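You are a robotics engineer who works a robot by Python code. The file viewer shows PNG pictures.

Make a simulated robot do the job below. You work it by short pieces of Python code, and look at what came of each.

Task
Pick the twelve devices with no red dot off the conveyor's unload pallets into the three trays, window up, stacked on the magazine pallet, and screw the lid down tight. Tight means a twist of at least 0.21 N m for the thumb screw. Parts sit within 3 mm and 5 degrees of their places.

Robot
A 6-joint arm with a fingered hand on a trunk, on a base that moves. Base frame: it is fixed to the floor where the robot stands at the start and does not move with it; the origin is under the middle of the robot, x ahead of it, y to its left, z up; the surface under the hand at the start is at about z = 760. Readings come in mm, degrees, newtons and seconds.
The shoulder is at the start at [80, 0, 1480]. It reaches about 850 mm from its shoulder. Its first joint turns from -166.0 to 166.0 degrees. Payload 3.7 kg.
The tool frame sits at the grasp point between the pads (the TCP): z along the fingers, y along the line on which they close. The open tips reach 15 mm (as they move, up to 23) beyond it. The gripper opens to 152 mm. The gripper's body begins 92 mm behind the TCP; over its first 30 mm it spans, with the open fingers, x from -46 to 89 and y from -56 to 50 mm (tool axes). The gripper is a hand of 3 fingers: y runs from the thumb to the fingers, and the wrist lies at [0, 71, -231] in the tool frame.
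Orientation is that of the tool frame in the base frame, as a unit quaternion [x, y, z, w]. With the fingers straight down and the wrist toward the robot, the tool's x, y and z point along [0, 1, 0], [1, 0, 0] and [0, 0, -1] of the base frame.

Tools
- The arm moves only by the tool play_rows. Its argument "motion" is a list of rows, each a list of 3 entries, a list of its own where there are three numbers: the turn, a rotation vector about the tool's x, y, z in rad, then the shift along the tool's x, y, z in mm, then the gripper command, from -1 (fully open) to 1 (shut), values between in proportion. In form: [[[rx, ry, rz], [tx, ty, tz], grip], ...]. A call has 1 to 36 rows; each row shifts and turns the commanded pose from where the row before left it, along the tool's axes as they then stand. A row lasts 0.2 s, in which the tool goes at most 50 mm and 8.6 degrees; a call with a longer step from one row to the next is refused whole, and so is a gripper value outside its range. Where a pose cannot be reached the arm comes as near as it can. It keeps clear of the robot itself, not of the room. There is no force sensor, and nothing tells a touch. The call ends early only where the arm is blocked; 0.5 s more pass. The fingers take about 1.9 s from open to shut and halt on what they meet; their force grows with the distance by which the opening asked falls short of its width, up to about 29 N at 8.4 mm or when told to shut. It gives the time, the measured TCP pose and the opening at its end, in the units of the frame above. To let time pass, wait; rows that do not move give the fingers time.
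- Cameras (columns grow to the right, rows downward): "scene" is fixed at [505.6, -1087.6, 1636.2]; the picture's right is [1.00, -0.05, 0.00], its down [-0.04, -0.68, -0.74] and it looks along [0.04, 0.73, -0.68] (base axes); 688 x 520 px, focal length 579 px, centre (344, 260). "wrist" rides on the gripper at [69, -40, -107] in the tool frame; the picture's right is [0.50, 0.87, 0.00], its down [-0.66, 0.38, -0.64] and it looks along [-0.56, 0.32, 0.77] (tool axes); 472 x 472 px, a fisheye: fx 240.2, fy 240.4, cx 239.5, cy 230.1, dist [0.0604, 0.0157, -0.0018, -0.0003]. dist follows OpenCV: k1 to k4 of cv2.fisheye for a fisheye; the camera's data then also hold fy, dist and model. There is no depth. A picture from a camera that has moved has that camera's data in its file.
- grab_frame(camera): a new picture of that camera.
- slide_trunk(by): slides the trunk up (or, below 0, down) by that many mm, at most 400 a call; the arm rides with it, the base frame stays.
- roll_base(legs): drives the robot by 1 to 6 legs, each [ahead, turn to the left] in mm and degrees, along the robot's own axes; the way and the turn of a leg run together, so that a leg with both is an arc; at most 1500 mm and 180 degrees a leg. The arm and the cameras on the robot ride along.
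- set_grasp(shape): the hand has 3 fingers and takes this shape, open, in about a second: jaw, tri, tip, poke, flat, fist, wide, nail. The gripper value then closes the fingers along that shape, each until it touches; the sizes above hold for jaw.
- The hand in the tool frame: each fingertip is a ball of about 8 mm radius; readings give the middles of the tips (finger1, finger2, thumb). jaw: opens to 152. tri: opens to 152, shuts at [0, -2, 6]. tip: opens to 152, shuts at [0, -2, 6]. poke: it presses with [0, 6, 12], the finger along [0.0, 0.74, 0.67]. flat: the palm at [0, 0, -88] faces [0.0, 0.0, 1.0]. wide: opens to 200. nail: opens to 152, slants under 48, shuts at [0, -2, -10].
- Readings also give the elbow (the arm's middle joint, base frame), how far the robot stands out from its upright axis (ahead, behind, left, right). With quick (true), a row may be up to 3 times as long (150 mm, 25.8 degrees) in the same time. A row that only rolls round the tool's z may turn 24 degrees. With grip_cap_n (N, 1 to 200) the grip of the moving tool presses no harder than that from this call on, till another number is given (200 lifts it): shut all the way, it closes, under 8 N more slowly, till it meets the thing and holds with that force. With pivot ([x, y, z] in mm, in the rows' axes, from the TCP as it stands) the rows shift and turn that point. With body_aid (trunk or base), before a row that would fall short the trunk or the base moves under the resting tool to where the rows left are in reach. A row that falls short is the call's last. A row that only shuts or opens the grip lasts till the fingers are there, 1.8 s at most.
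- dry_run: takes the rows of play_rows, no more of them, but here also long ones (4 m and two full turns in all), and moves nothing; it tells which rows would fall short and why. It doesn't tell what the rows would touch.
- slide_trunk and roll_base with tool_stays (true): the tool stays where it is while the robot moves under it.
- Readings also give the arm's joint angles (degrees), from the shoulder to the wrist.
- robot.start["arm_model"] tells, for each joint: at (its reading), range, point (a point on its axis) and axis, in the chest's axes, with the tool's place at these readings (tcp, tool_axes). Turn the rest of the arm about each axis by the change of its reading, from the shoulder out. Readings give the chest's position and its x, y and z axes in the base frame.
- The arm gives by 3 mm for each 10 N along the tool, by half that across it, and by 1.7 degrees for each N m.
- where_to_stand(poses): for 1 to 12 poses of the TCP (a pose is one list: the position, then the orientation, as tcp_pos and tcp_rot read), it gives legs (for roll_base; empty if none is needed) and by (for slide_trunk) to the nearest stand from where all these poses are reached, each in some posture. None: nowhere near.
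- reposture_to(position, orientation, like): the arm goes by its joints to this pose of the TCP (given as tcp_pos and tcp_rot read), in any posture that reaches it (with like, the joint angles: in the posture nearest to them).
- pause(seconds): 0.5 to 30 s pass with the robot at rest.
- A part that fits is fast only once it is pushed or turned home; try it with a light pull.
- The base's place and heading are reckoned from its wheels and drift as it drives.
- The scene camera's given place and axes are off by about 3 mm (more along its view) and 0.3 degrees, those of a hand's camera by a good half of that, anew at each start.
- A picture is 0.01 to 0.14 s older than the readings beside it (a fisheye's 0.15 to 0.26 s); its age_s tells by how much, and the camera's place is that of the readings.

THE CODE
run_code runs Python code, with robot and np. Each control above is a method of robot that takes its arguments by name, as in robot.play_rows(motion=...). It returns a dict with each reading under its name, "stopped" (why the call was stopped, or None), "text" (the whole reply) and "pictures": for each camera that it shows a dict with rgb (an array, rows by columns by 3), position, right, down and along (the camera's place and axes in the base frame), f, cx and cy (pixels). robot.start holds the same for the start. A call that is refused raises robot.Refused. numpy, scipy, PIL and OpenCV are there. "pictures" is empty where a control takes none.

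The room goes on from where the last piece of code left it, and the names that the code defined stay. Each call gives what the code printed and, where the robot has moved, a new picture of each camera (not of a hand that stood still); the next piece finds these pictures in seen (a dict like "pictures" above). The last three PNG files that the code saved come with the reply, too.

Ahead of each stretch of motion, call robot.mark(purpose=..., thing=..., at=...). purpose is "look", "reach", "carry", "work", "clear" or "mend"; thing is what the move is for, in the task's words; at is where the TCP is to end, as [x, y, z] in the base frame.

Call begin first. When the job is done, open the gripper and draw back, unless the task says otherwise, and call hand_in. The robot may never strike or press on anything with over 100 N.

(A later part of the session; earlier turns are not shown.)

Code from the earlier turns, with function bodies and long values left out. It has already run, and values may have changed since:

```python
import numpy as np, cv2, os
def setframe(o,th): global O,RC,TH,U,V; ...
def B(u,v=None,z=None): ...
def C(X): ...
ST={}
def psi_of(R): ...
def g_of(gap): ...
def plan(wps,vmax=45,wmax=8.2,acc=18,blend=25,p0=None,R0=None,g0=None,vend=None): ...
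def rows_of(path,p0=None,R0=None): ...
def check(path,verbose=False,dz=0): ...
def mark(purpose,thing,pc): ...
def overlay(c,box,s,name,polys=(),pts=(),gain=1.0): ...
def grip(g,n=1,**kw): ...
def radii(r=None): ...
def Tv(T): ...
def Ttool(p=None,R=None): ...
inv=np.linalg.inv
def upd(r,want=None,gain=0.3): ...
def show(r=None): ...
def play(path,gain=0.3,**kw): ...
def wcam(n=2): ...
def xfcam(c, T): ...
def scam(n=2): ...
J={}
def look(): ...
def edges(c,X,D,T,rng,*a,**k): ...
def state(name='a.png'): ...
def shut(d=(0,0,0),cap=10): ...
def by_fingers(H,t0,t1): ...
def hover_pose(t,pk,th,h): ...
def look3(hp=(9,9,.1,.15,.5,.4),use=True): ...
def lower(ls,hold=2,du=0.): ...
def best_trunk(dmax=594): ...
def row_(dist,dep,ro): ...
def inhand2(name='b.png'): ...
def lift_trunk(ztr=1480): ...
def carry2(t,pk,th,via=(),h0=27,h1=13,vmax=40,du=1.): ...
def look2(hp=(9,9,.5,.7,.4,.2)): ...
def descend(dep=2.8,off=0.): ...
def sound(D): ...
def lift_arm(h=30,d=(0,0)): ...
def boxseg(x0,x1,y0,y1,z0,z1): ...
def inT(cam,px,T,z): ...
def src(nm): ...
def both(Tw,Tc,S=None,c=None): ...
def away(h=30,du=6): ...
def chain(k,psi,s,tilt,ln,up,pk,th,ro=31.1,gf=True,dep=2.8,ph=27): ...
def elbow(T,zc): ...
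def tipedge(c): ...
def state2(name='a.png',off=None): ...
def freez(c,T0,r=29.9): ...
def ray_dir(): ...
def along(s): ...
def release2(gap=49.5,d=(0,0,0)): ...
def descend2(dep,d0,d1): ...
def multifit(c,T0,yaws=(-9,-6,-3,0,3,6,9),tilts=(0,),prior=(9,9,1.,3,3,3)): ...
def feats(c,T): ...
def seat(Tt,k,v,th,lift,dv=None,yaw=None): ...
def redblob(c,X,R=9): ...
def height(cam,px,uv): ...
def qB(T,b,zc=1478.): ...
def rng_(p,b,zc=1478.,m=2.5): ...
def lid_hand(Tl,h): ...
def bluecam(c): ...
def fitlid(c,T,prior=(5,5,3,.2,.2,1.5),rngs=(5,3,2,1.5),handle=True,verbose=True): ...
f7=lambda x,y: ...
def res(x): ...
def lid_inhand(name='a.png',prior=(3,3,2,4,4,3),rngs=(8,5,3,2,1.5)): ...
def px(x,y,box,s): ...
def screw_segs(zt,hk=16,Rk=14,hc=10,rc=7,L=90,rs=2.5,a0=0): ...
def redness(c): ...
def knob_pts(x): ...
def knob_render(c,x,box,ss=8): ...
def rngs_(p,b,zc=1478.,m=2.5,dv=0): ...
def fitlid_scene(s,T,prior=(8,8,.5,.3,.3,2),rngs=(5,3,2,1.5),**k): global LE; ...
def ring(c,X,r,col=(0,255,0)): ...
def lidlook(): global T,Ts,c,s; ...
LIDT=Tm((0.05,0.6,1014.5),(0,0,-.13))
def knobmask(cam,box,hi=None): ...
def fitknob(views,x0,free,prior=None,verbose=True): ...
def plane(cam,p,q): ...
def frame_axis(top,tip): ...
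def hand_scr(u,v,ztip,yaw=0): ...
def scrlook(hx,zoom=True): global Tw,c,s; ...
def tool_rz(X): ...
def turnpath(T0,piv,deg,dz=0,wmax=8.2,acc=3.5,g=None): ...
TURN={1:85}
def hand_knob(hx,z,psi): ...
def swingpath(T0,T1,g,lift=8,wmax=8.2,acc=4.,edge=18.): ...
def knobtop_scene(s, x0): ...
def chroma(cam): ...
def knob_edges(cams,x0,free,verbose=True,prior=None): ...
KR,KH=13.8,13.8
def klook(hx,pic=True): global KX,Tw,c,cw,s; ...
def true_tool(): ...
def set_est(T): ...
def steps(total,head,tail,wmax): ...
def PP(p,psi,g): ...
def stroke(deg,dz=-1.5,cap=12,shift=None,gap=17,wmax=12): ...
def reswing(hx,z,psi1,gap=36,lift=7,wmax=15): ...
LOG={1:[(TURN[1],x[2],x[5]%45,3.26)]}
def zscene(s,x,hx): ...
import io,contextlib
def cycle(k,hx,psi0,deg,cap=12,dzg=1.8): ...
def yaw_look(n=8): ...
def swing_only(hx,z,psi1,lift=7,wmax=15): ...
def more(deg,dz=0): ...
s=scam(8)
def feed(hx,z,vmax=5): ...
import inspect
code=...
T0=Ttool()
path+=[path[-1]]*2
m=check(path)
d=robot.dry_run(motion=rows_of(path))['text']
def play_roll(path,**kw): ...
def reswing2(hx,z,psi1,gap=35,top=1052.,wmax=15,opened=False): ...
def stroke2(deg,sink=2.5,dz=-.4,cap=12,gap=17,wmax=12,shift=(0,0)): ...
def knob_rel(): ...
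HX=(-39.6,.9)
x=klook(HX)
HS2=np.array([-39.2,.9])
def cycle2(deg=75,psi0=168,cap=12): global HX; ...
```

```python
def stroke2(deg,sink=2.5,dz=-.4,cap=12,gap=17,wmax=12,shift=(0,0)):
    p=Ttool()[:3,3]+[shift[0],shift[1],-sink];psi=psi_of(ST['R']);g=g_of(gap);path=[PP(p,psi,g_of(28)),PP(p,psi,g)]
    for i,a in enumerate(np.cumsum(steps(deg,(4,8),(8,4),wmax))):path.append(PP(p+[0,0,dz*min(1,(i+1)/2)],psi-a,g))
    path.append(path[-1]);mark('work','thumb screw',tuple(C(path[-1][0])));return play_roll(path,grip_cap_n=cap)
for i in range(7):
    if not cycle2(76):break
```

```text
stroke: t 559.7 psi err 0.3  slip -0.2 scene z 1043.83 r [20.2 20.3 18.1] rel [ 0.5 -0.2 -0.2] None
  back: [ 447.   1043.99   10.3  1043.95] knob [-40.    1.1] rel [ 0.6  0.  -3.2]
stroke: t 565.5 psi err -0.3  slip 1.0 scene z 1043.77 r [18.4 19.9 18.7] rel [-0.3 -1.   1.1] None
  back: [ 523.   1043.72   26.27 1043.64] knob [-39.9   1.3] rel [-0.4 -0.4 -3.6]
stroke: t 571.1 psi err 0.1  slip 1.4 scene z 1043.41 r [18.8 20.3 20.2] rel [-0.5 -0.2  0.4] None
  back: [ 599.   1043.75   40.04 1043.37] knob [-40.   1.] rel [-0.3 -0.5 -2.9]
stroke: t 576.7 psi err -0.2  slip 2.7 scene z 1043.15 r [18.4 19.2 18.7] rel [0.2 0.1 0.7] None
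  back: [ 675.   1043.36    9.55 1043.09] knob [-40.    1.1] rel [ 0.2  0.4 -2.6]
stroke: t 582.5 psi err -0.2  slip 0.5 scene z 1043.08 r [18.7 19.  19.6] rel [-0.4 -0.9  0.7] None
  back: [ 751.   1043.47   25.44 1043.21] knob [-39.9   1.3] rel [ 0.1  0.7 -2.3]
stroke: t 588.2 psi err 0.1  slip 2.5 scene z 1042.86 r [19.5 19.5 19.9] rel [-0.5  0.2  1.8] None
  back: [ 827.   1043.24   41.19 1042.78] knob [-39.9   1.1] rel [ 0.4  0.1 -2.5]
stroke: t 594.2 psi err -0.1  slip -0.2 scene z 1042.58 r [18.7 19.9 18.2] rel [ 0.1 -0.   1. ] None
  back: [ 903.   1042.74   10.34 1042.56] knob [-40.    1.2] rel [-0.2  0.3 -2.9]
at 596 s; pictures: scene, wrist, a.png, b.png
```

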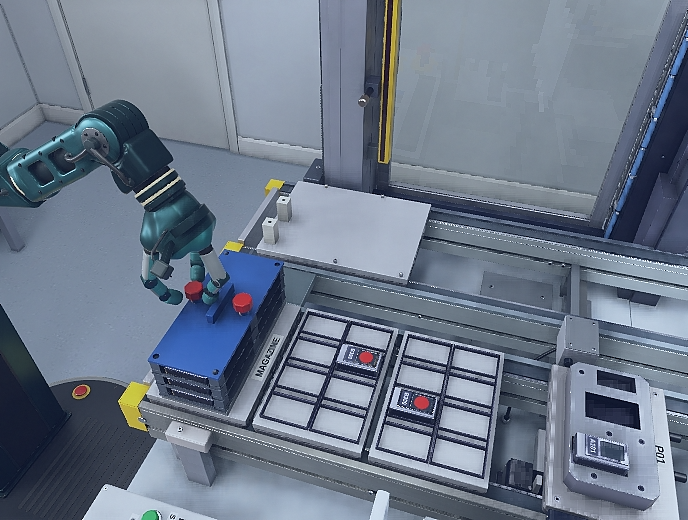

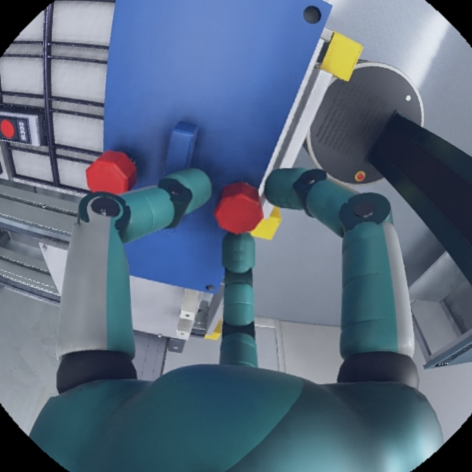

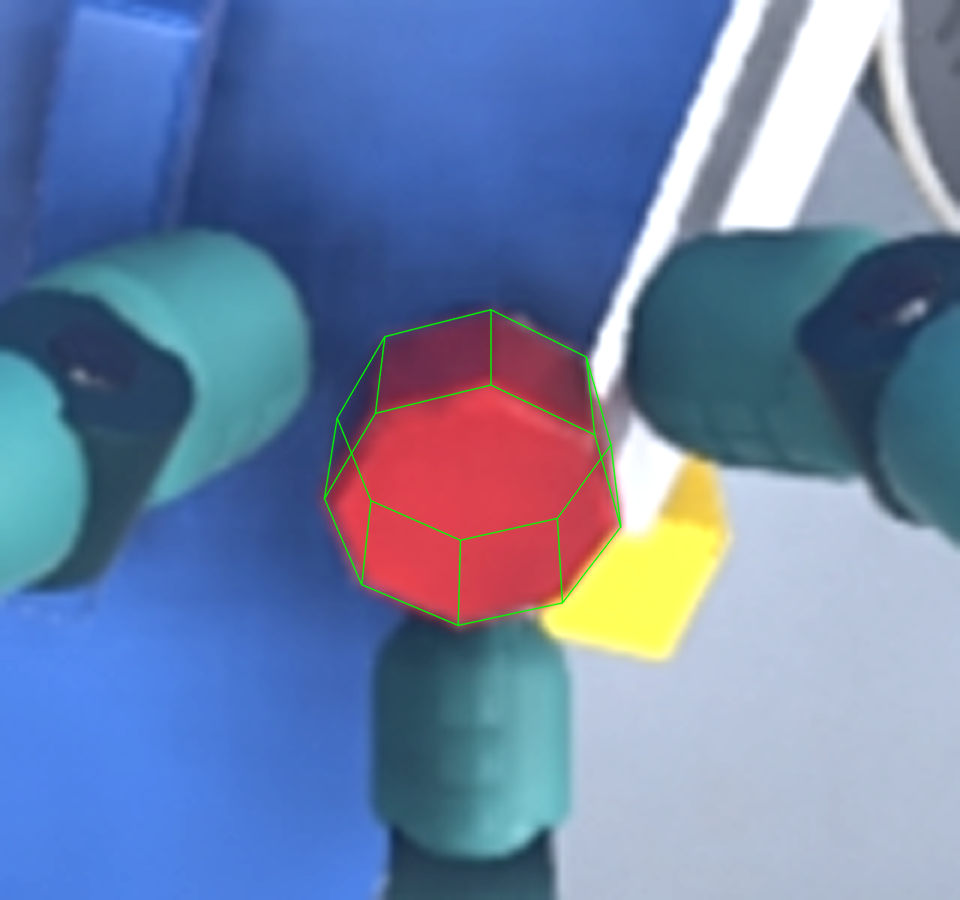

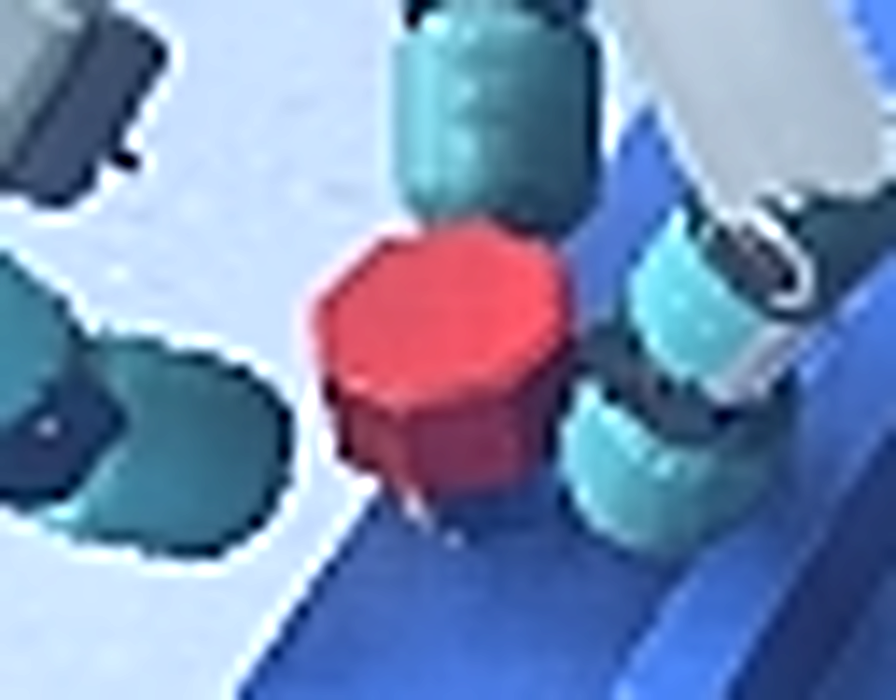

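```python
exec(inspect.getsource(cycle2).replace("max(zk+4.5,1046),psi0,top=zk+8","max(zk+4.5,1047),psi0,top=max(zk+8,1050.5)").replace("r=stroke2(deg,cap=cap)","r=stroke2(deg,sink=min(4,Ttool()[2,3]-(z0+v0)/2-2.3),cap=cap)"))
for i in range(10):
    if not cycle2(76):break
```

```text
stroke: t 600.3 psi err -0.1  slip -0.8 scene z 1042.42 r [19.  20.1 19.2] rel [-0.6 -0.8  1.2] None
  back: [ 979.   1042.47   25.62 1042.37] knob [-40.    1.3] rel [-0.4  0.3 -2.4]
stroke: t 606.8 psi err -0.2  slip -0.1 scene z 1042.26 r [18.9 18.4 19.9] rel [-0.9 -0.7  1.8] None
  back: [1055.   1042.85   40.51 1042.27] knob [-39.9   0.5] rel [ 0.5 -0.3 -1.9]
stroke: t 612.8 psi err -0.2  slip 0.0 scene z 1041.75 r [17.7 18.7 19.5] rel [ 0.6 -0.8  0.6] None
  back: [1131.   1042.24    9.93 1041.94] knob [-40.    0.4] rel [ 0.1 -0.1 -3.7]
stroke: t 618.4 psi err -0.1  slip 1.1 scene z 1041.75 r [17.8 19.1 18.4] rel [-0.3 -1.1  1.4] None
  back: [1207.   1041.95   25.13 1041.72] knob [-40.   1.] rel [-0.1  0.5 -2.5]
stroke: t 624.7 psi err -0.1  slip 0.4 scene z 1041.29 r [18.9 19.7 19.4] rel [-0.2  0.2  1.8] None
  back: [1283.   1041.93   40.08 1041.4 ] knob [-40.   1.] rel [ 0.3  0.1 -3. ]
stroke: t 631.2 psi err -0.4  slip 0.2 scene z 1041.21 r [19.  19.8 19.4] rel [ 0.9 -0.6  1.9] None
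  back: [1359.   1041.65    9.78 1041.29] knob [-39.9   1.1] rel [ 0.5  0.4 -2.4]
stroke: t 636.9 psi err -0.1  slip 0.2 scene z 1041.14 r [18.5 17.8 19.5] rel [ 0.1 -1.3  1.8] None
  back: [1435.   1041.33   24.7  1041.07] knob [-39.9   1.3] rel [ 0.2  0.1 -2.8]
stroke: t 642.8 psi err -0.1  slip 0.3 scene z 1040.90 r [18.3 19.8 19.1] rel [-0.6 -0.4  1.9] None
  back: [1511.   1041.38   39.24 1040.84] knob [-39.6   1.1] rel [ 1.7  0.2 -3.2]
stroke: t 648.4 psi err 0.4  slip 9.0 scene z 1040.81 r [18.6 17.6 18.7] rel [ 0.3 -1.   1.9] None
at 648 s; pictures: scene, wrist, a.png, b.png
```

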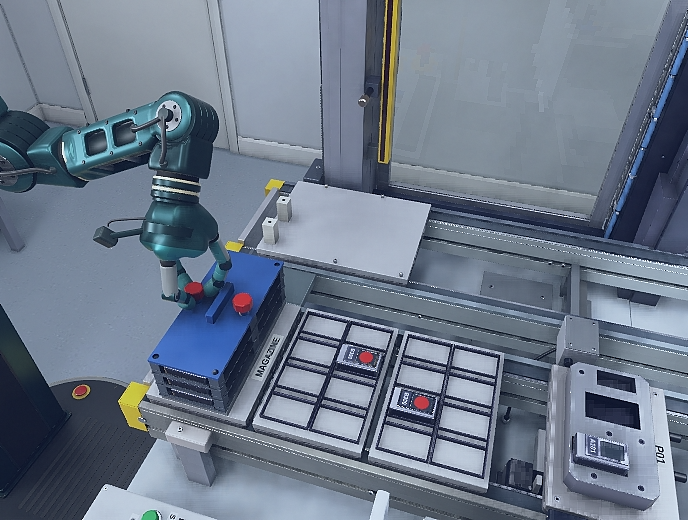

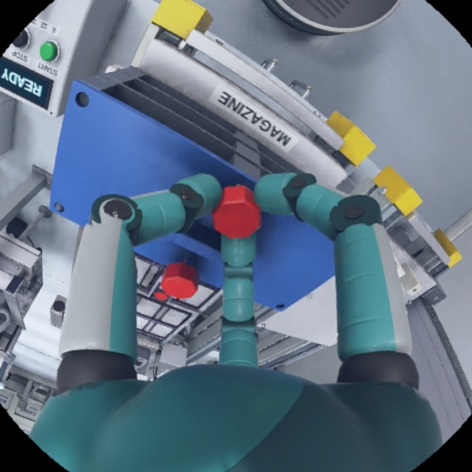

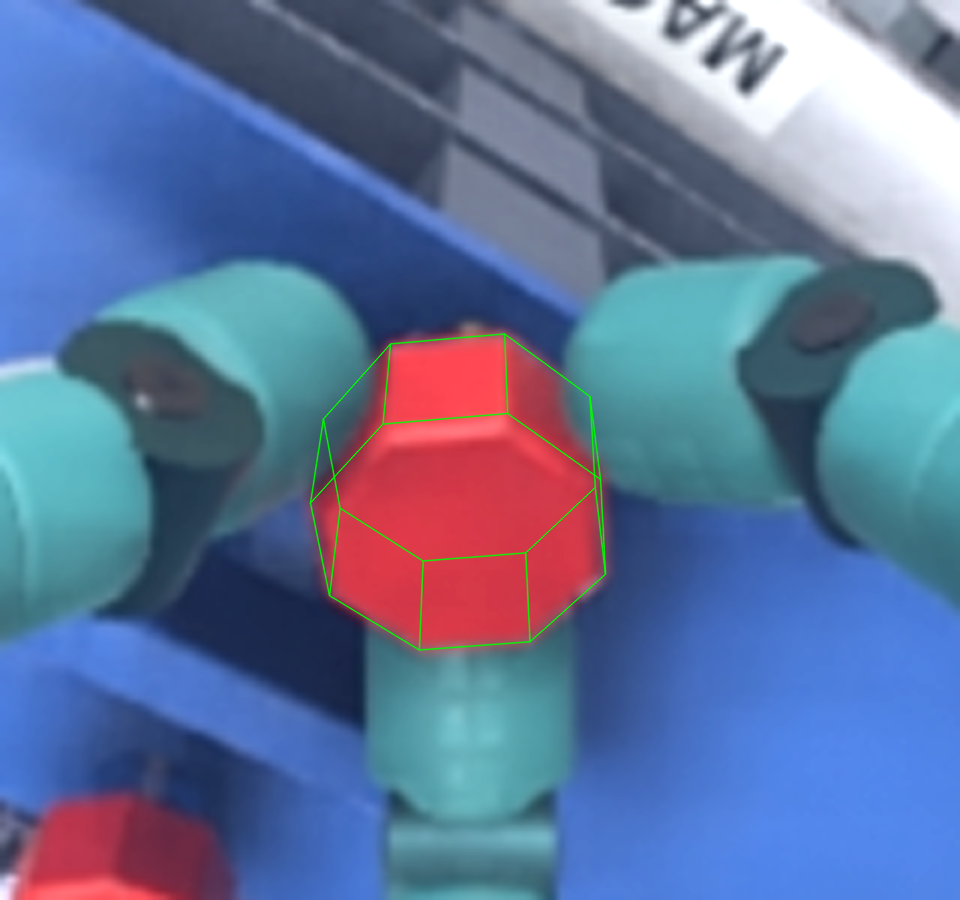

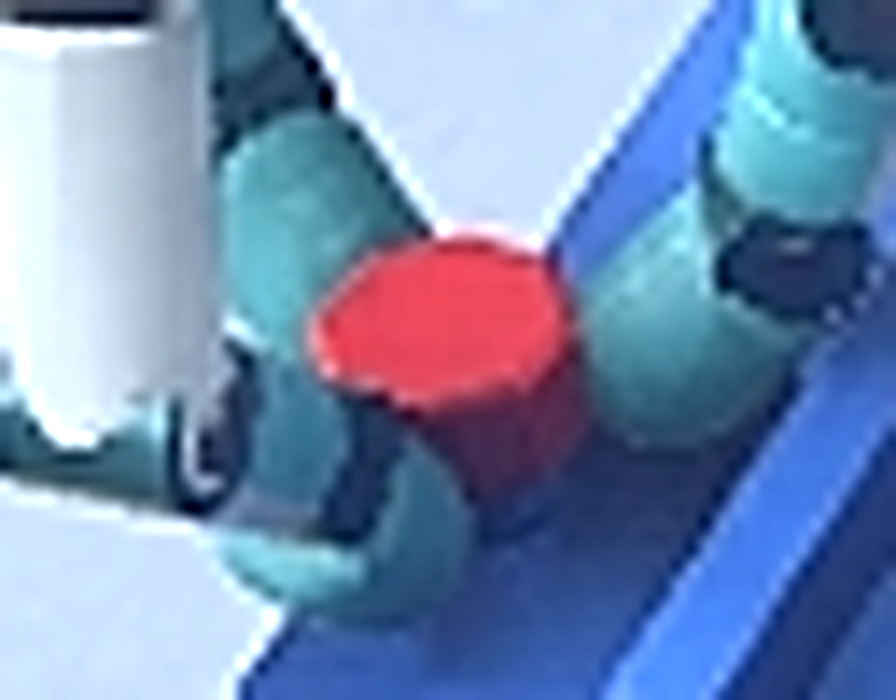

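```python
a_slip=KX[5]%45
r=reswing2(HX,1047,158,top=1050.5);r=robot.pause(seconds=.5);upd(r);x=klook(HX,False);a_before=x[5]%45;print('a0',a_slip,a_before,'rel',knob_rel().round(1));yb=yaw_look()
kr=knob_rel();sink=float(np.clip(-kr[2]-1.0,0,4))
p=Ttool()[:3,3]+[.6*kr[0],.6*kr[1],-sink];path=[PP(p,158,g_of(28)),PP(p,158,g_of(8))]+[PP(p,158-a,g_of(8)) for a in(3,8,14,19,22,22,22,22)]
mark('work','thumb screw',tuple(p));r=play_roll(path,grip_cap_n=200)
y0=yaw_look();x=klook(HX);print('a0',x[5]%45,'turned',(a_before-x[5])%45,'rel',knob_rel().round(1))
```

```text
t 650.6  tcp [ -38.      2.37 1043.5 ] est [ -39.18    1.25 1047.  ] psi 158.2 tilt [0.49 0.15] gap 36.0 r [25.2 25.9 26.1] tz [5.7 6.3 6.2] chest 1477.8
  err [ 1.18  1.12 -3.5 ]
  lid [  -0.06    2.57 1016.53   -0.1     0.19   -0.1 ] tool [ -39.16   -0.75 1044.84] 
  knob [ -39.28    0.89 1041.37] a0 17.4 scene@1042 [-37.84   0.14]
a0 17.19939208992403 17.400590021170956 rel [ 0.   0.5 -3.5]
   tool [ -39.38   -1.34 1044.71] rot vs est [ 0.25 -0.42  0.  ] read psi 157.90 joints [-6.5, 20.1, 0.0, 100.6, -16.6, -83.5, -157.4]
t 653.9  tcp [ -37.05    2.39 1039.4 ] est [ -39.15    1.58 1044.53] psi 136.5 tilt [0.13 0.22] gap 28.7 r [18.9 18.7 18.2] tz [4.2 3.8 3.7] chest 1479.1
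  err [ 2.1   0.81 -5.13]
   tool [ -38.89   -0.1  1040.66] rot vs est [ 0.29 -0.16  0.47] read psi 136.49 joints [-9.5, 22.7, 0.0, 95.7, -29.7, -90.1, -137.0]
  lid [  -0.27    1.8  1018.21   -0.26    0.1    -0.59] tool [ -38.87   -0.06 1040.75] 
  knob [ -39.07    0.65 1041.5 ] a0 42.3 scene@1042 [-37.63   0.25]
a0 42.258848480513436 turned 20.14174154065752 rel [-0.5 -0.4  0.8]
at 654 s; pictures: scene, wrist, a.png, b.png
```

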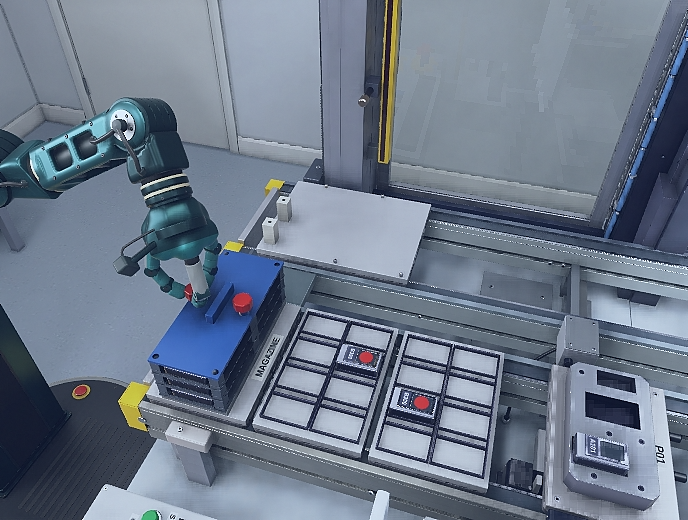

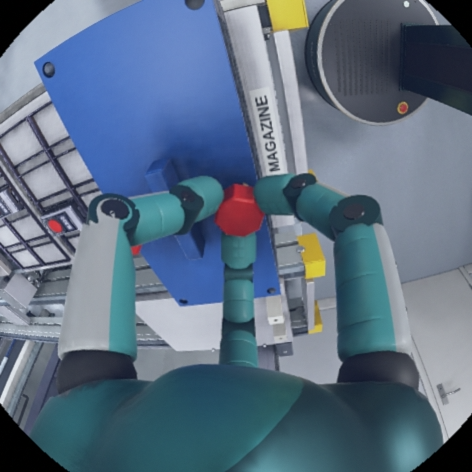

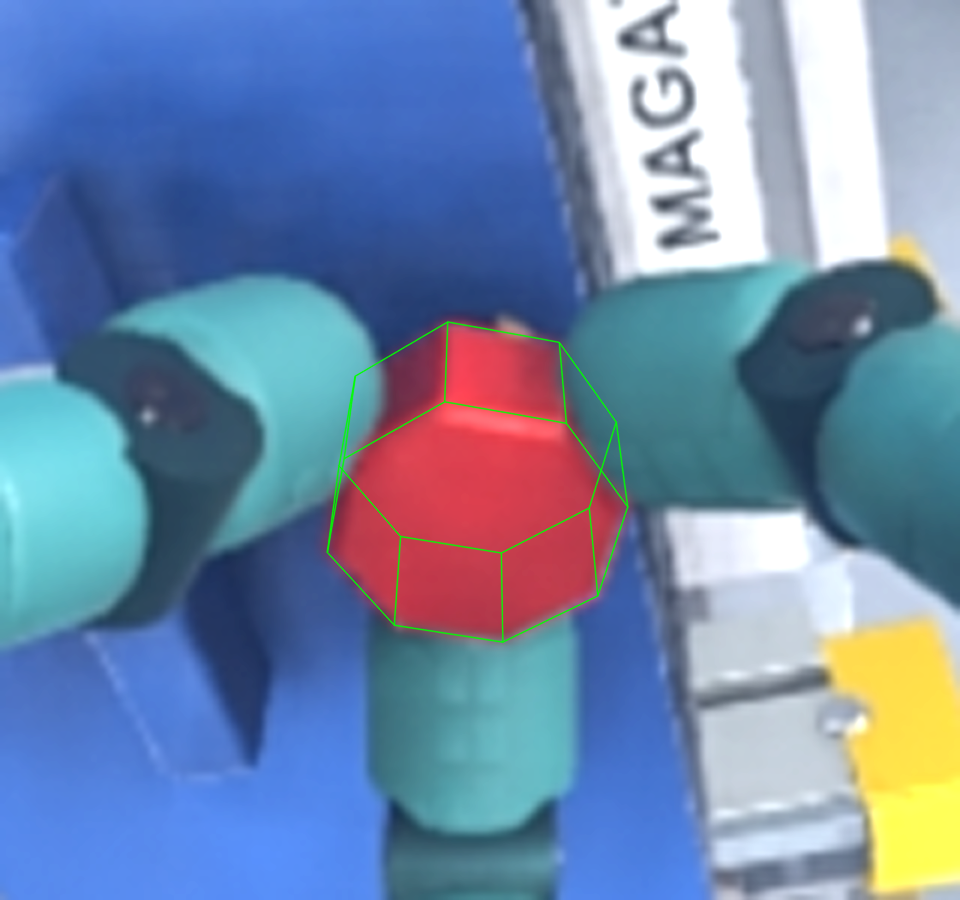

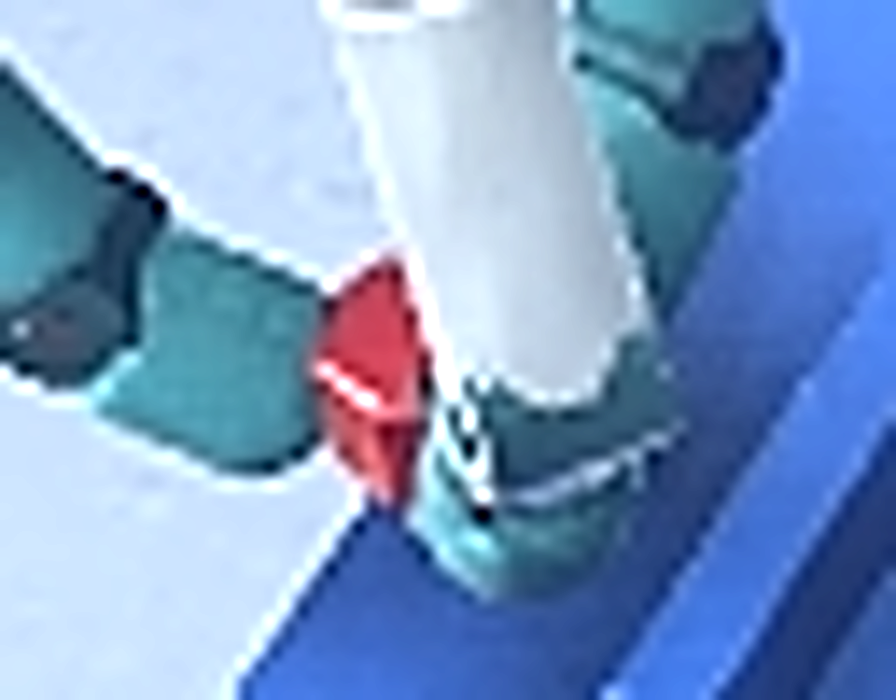

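```python
a1=x[5]%45;r=more(20);y0=yaw_look();x=klook(HX);print('a0',x[5]%45,'turned',(a1-x[5])%45,'rel',knob_rel().round(1))
```

```text
t 656.5  tcp [ -37.08    2.17 1039.5 ] est [ -39.15    1.58 1044.53] psi 116.7 tilt [0.06 0.15] gap 29.1 r [18.9 18.7 18.2] tz [4.2 3.8 3.7] chest 1479.1
  err [ 2.08  0.59 -5.03]
   tool [ -38.25   -0.22 1040.84] rot vs est [0.35 0.21 0.56] read psi 116.65 joints [-11.0, 26.2, 0.0, 89.8, -38.1, -98.9, -119.9]
  lid [  -0.74    1.85 1018.33   -0.34   -0.19   -0.69] tool [ -38.27   -0.2  1040.82] 
  knob [ -38.36    0.51 1041.5 ] a0 23.3 scene@1042 [-37.81  -0.13]
a0 23.30706327292869 turned 18.951785207584745 rel [-0.7 -0.2  0.7]
at 657 s; pictures: scene, wrist, a.png, b.png
```

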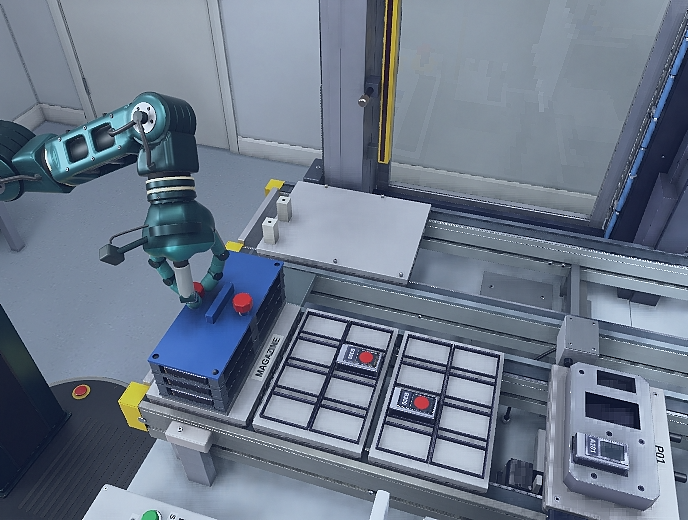

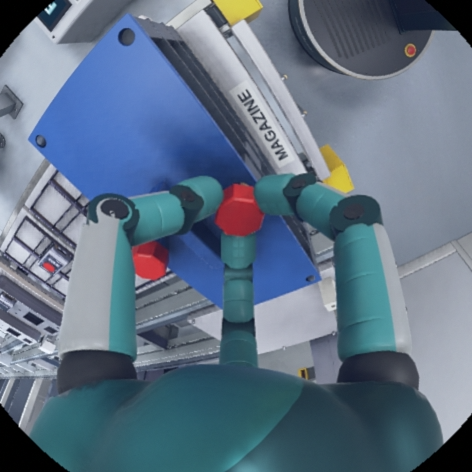

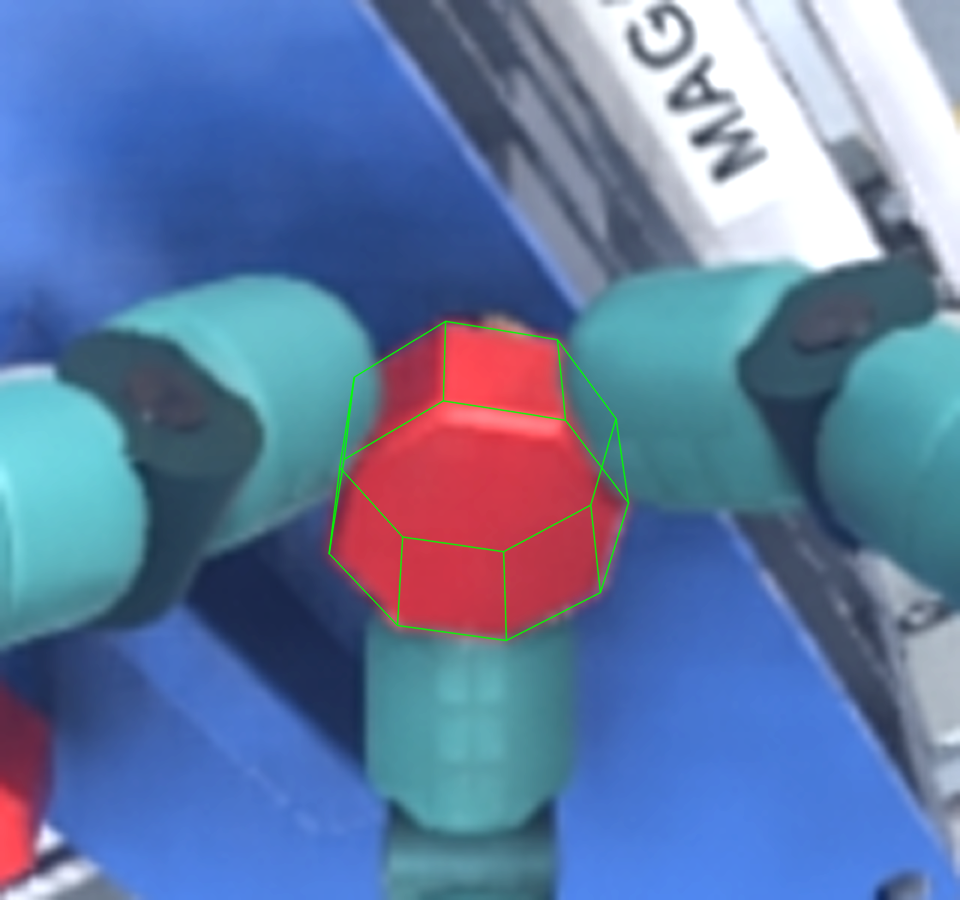

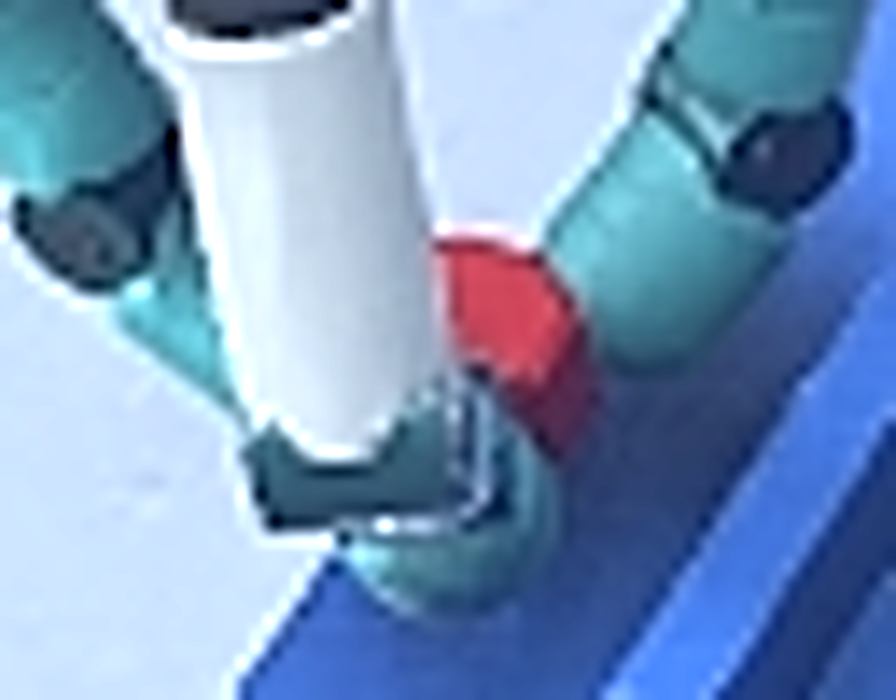

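```python
a1=x[5]%45;r=more(21);y0=yaw_look();p0=psi_of(ST['Rm']);x=klook(HX,False);print('a0',x[5]%45,'turned',(a1-x[5])%45,'rel',knob_rel().round(1))
mark('clear','thumb screw',tuple(Ttool()[:3,3]));r=grip(g_of(36),3);y1=yaw_look()
print('spring back %.2f deg (reading %.2f) -> %.2f N m'%(y0-y1,p0-psi_of(ST['Rm']),(y0-y1)/1.7));x=klook(HX);print(zscene(s,x,HS2))
```

```text
t 658.6  tcp [ -37.26    2.1  1039.7 ] est [ -39.15    1.58 1044.53] psi 95.9 tilt [-0.03  0.11] gap 29.2 r [18.9 18.7 19.6] tz [4.2 3.8 4.1] chest 1479.1
  err [ 1.89  0.52 -4.83]
   tool [ -37.7     0.37 1041.64] rot vs est [0.15 0.83 0.58] read psi 95.86 joints [-11.5, 30.5, 0.0, 82.3, -42.7, -109.3, -102.6]
  lid [  -1.03    1.34 1017.94   -0.13   -0.79   -0.7 ] tool [ -37.71    0.4  1041.61] 
  knob [ -37.52    0.95 1042.02] a0 3.4 scene@1042 [-37.87   0.02]
a0 3.4080987390086315 turned 19.898964533920058 rel [-0.7 -0.1  0.4]
t 660.6  tcp [ -36.68    2.85 1039.9 ] est [ -39.15    1.58 1044.53] psi 95.2 tilt [0.06 0.25] gap 36.0 r [22.2 20.8 22.3] tz [4.1 4.  3.7] chest 1479.1
   tool [ -37.14    1.1  1042.85] rot vs est [ 0.15  0.7  -0.06] read psi 95.18 joints [-11.5, 30.7, 0.0, 81.8, -42.7, -109.5, -102.0]
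spring back 0.63 deg (reading 0.68) -> 0.37 N m
  lid [  -1.63    1.01 1016.63   -0.12   -0.66   -0.07] tool [ -37.15    1.15 1042.83] 
  knob [ -37.72    0.8  1042.44] a0 4.4 scene@1042 [-37.91   0.11]
1040.6598687161097
at 661 s; pictures: scene, wrist, a.png, b.png
```

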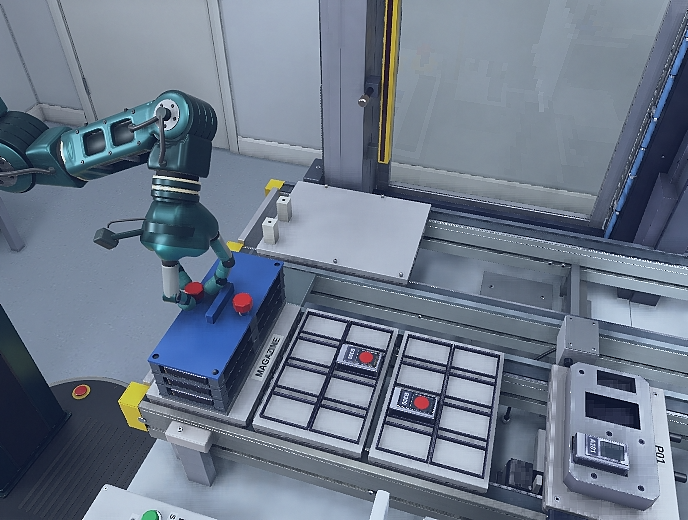

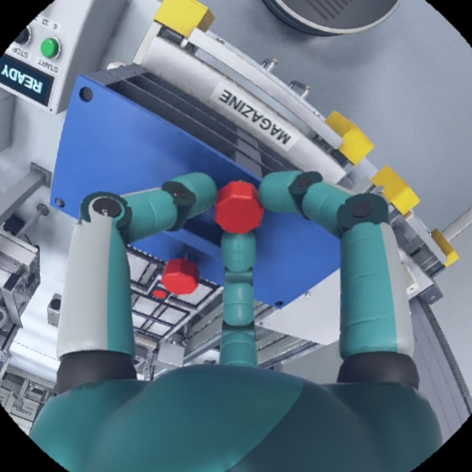

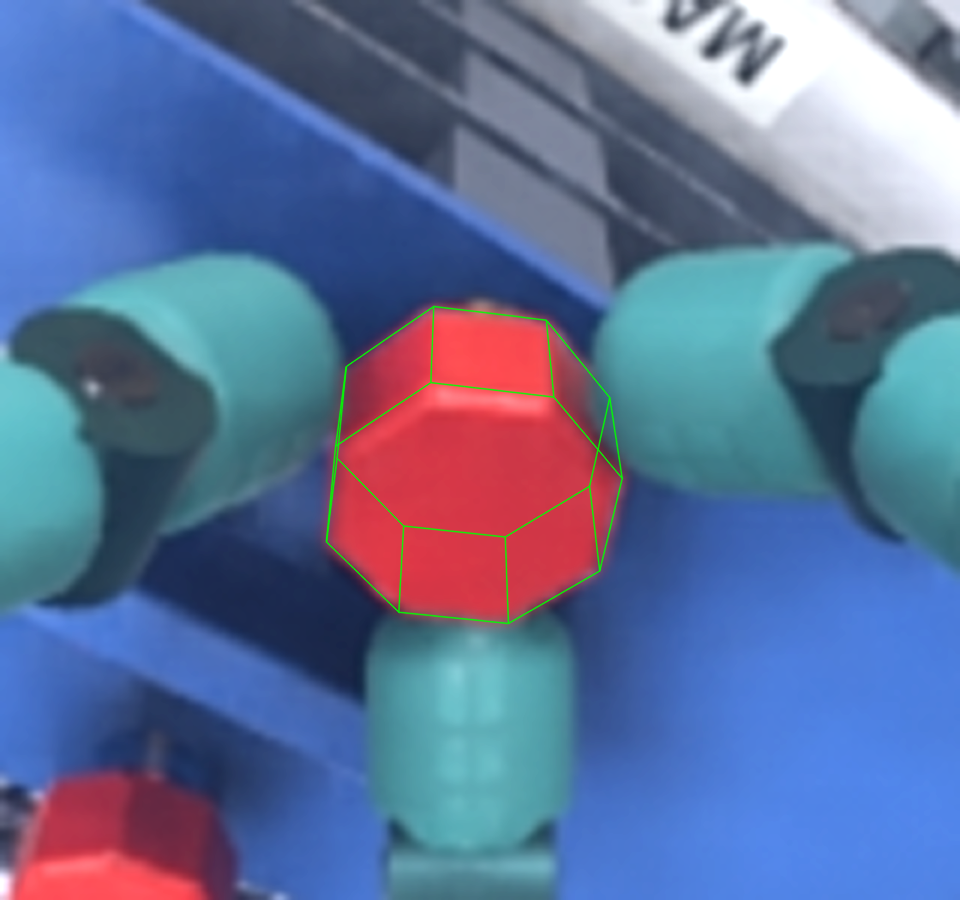

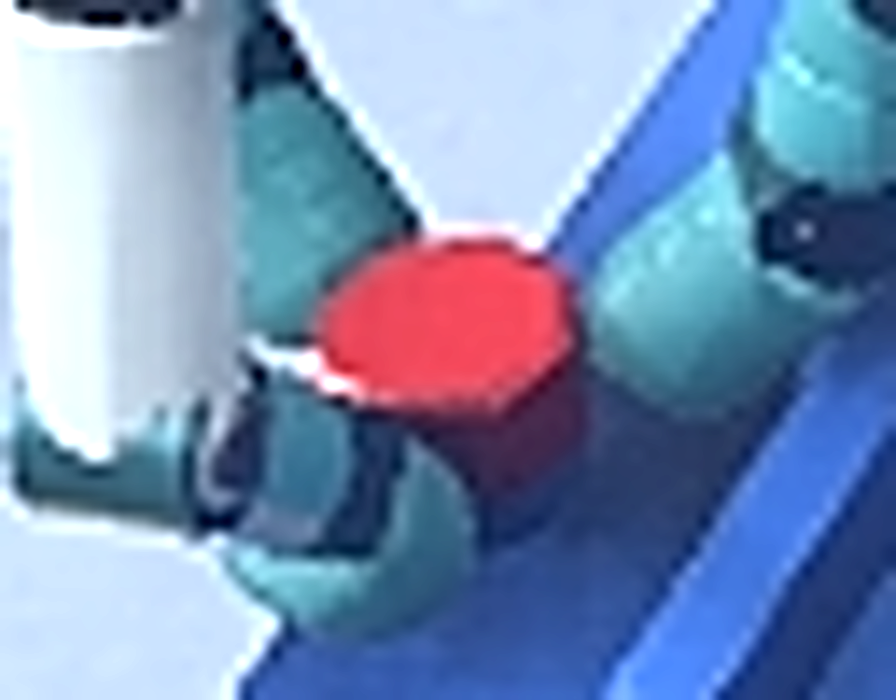

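```python
p=Ttool()[:3,3]
W=[(tuple(p+[0,0,5]),95,g_of(43)),(tuple(p+[0,0,28]),97,g_of(52)),((-70,5,1135),145,-1),((-110,10,1160),155,-1)]
path=plan(W,vmax=36,acc=5,blend=12,vend=8);path+=[path[-1]]*3;m=check(path);print(m,[C(q[0]).round(0).tolist() for q in path[:6]]);d=robot.dry_run(motion=rows_of(path))['text'];print(d[:300])
```

```text
[4, 3, 2, 3, 4, 6, 7, 8, 8, 8, 7, 4, 3, 1, 1, 1, 1] [[-39.0, 2.0, 1049.0], [-39.0, 2.0, 1059.0], [-40.0, 2.0, 1071.0], [-42.0, 2.0, 1078.0], [-46.0, 2.0, 1086.0], [-50.0, 3.0, 1094.0]]
every row is in reach
fingertips at the last pose, as now bent (base frame): [[244.0, -466.0, 1152.0], [270.0, -440.0, 1152.0], [281.0, -476.0, 1152.0]]
at 661 s; pictures: scene, wrist
```

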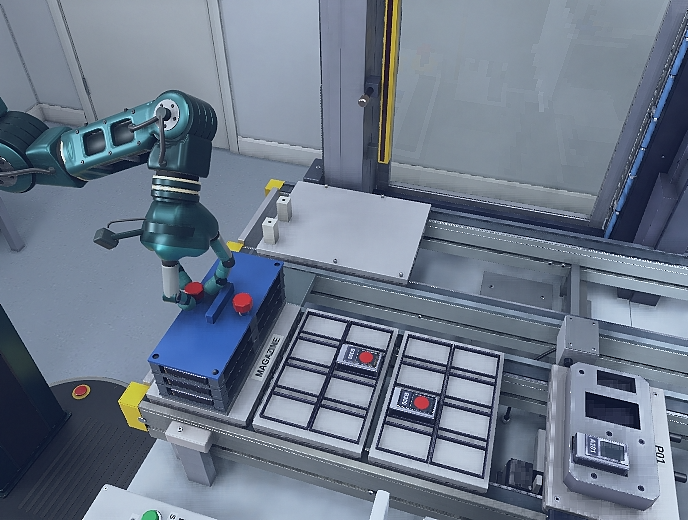

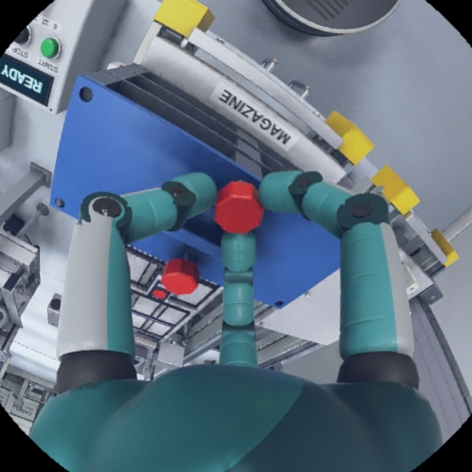

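```python
W=[(tuple(p+[0,0,5]),95,g_of(43)),(tuple(p+[0,0,28]),98,g_of(52)),((-75,5,1150),148,-1)]
path=plan(W,vmax=36,acc=5,blend=12,vend=10);path+=[path[-1]]*3;m=check(path);print(m);d=robot.dry_run(motion=rows_of(path))['text'];assert 'fall short' not in d
mark('clear','thumb screw',W[-1][0]);r=play(path,gain=0)
c=wcam(8);s=scam(12)
Ts=fitlid_scene(s,LIDT,prior=(8,8,.1,.1,.1,2));Tw=fitlid(c,LIDT,prior=(6,6,4,.5,.5,1.5),rngs=(8,5,3,2,1.5));cw=xfcam(c,LIDT@inv(Tw))
for hx in((36.5,.7),(-39.7,1.)):
    for a0 in (4,25):print(knob_edges([cw],[hx[0],hx[1],1040.8,KR,KH,a0],[0,1,2,5],verbose=False).round(1))
overlay(s,(125,235,305,425),5.5,'a.png',gain=1.5);overlay(s,(240,290,520,500),4,'b.png',gain=1.2);overlay(c,(40,0,340,260),3.6,'c.png',gain=1.3)
```

```text
[4, 3, 3, 3, 4, 5, 6, 7, 7, 7, 6, 6, 6, 6, 6, 6]
t 664.1  tcp [ -73.42    6.71 1145.3 ] est [ -75.    5. 1150.] psi 148.1 tilt [0.19 0.31] gap 152.1 r [83.6 83.8 84.6] tz [6.3 5.7 7.4] chest 1479.1
  err [ 1.58  1.71 -4.7 ]
  lid n 197 med 0.13 {0: (58, -0.1), 1: (73, 0.1), 2: (33, -0.0), 3: (33, 0.1)} holes [([45.0, -108.0], [0.0, -0.5]), ([-45.0, -108.0], [-0.7, -0.1])] -> [   0.58    0.63 1014.49    0.04   -0.74   -0.2 ]
  lid n 199 med 0.12 {0: (70, -0.0), 1: (63, -0.1), 2: (33, -0.0), 3: (33, 0.0)} holes [([45.0, -108.0], [-0.8, 0.0]), ([-45.0, -108.0], [1.3, -0.2])] -> [  -0.33    0.03 1017.88   -0.5    -0.01   -0.13]
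[  35.5   -0.4 1043.8   13.8   13.8   -3.5]
[  37.6    0.7 1040.3   13.8   13.8   23. ]
[ -39.     0.3 1041.9   13.8   13.8    4.6]
[ -39.1    0.2 1042.1   13.8   13.8    5.2]
at 664 s; pictures: scene, wrist, a.png, b.png, c.png
```

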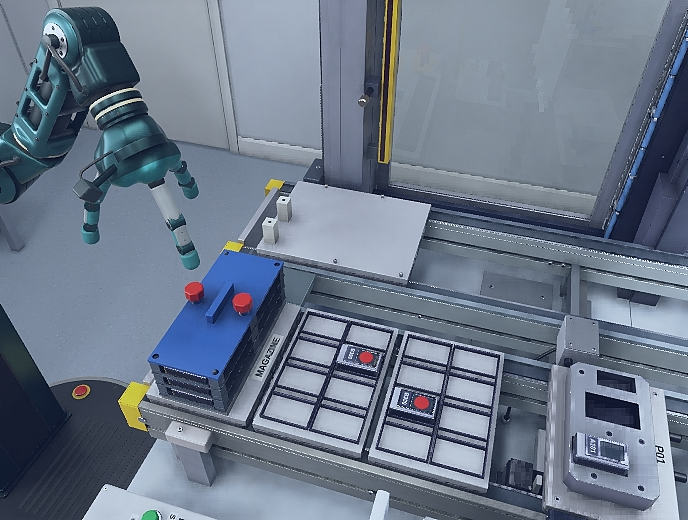

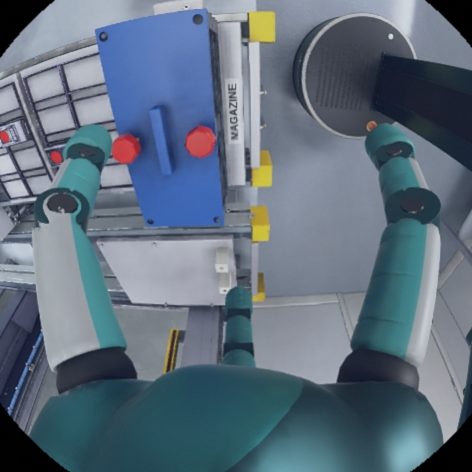

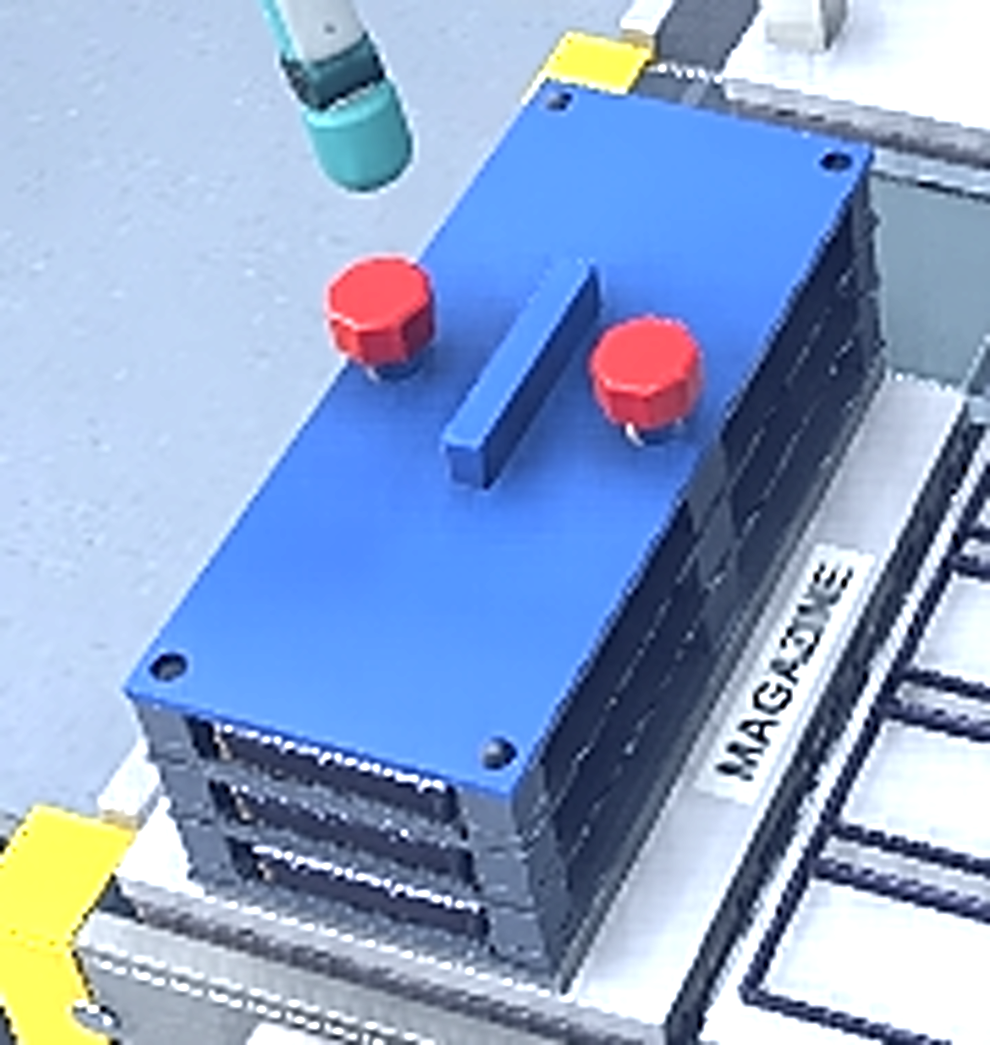

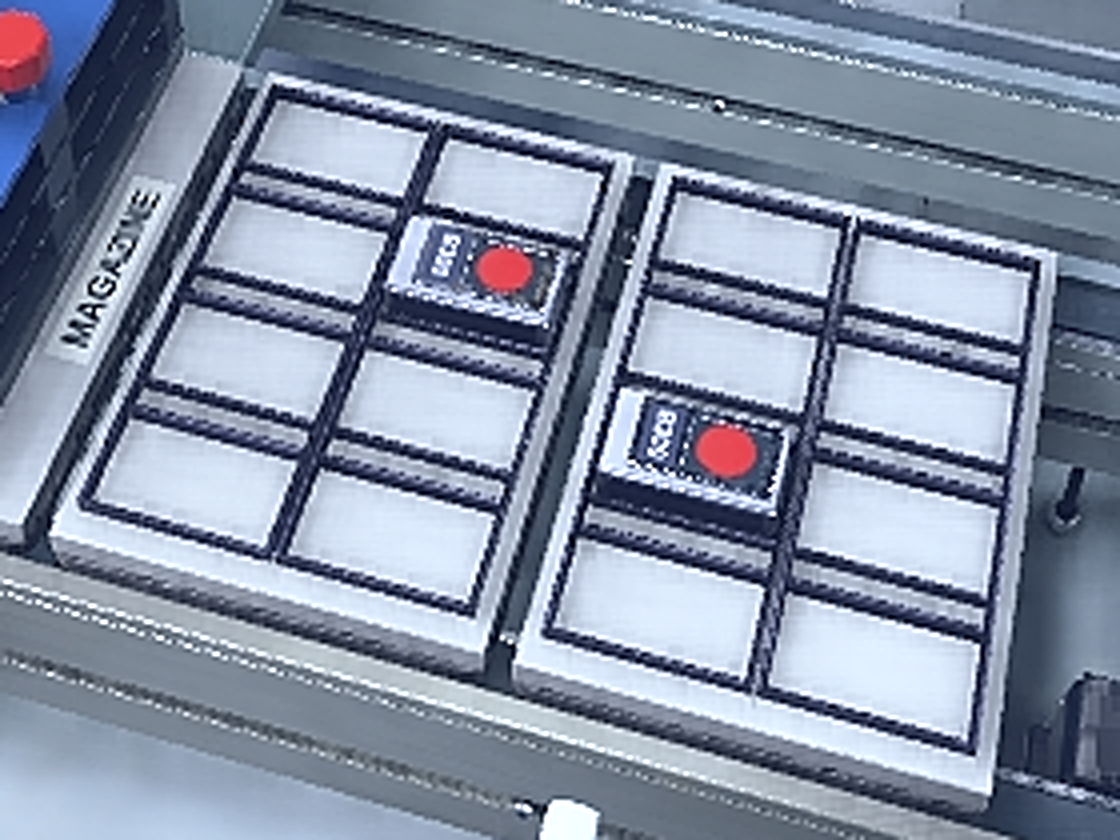

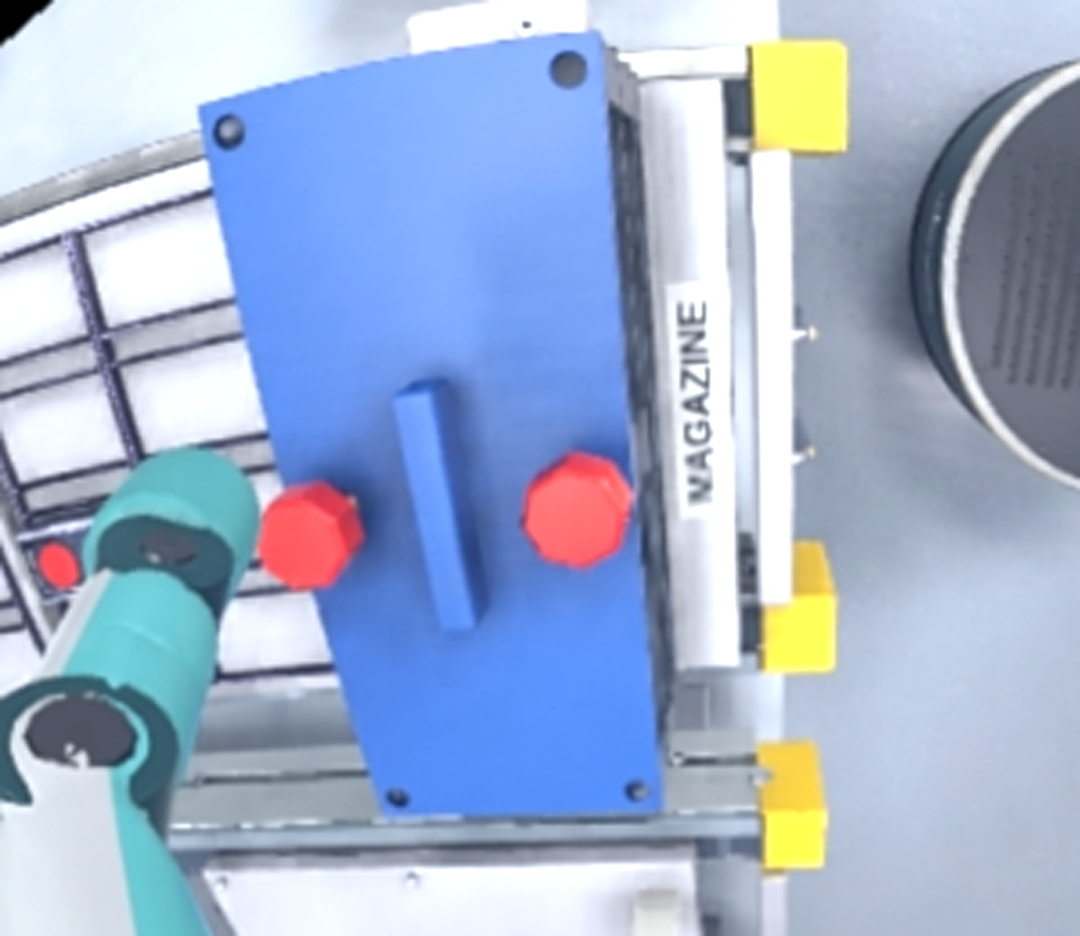

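Request:
hand_in()

```text
Handed in.
```

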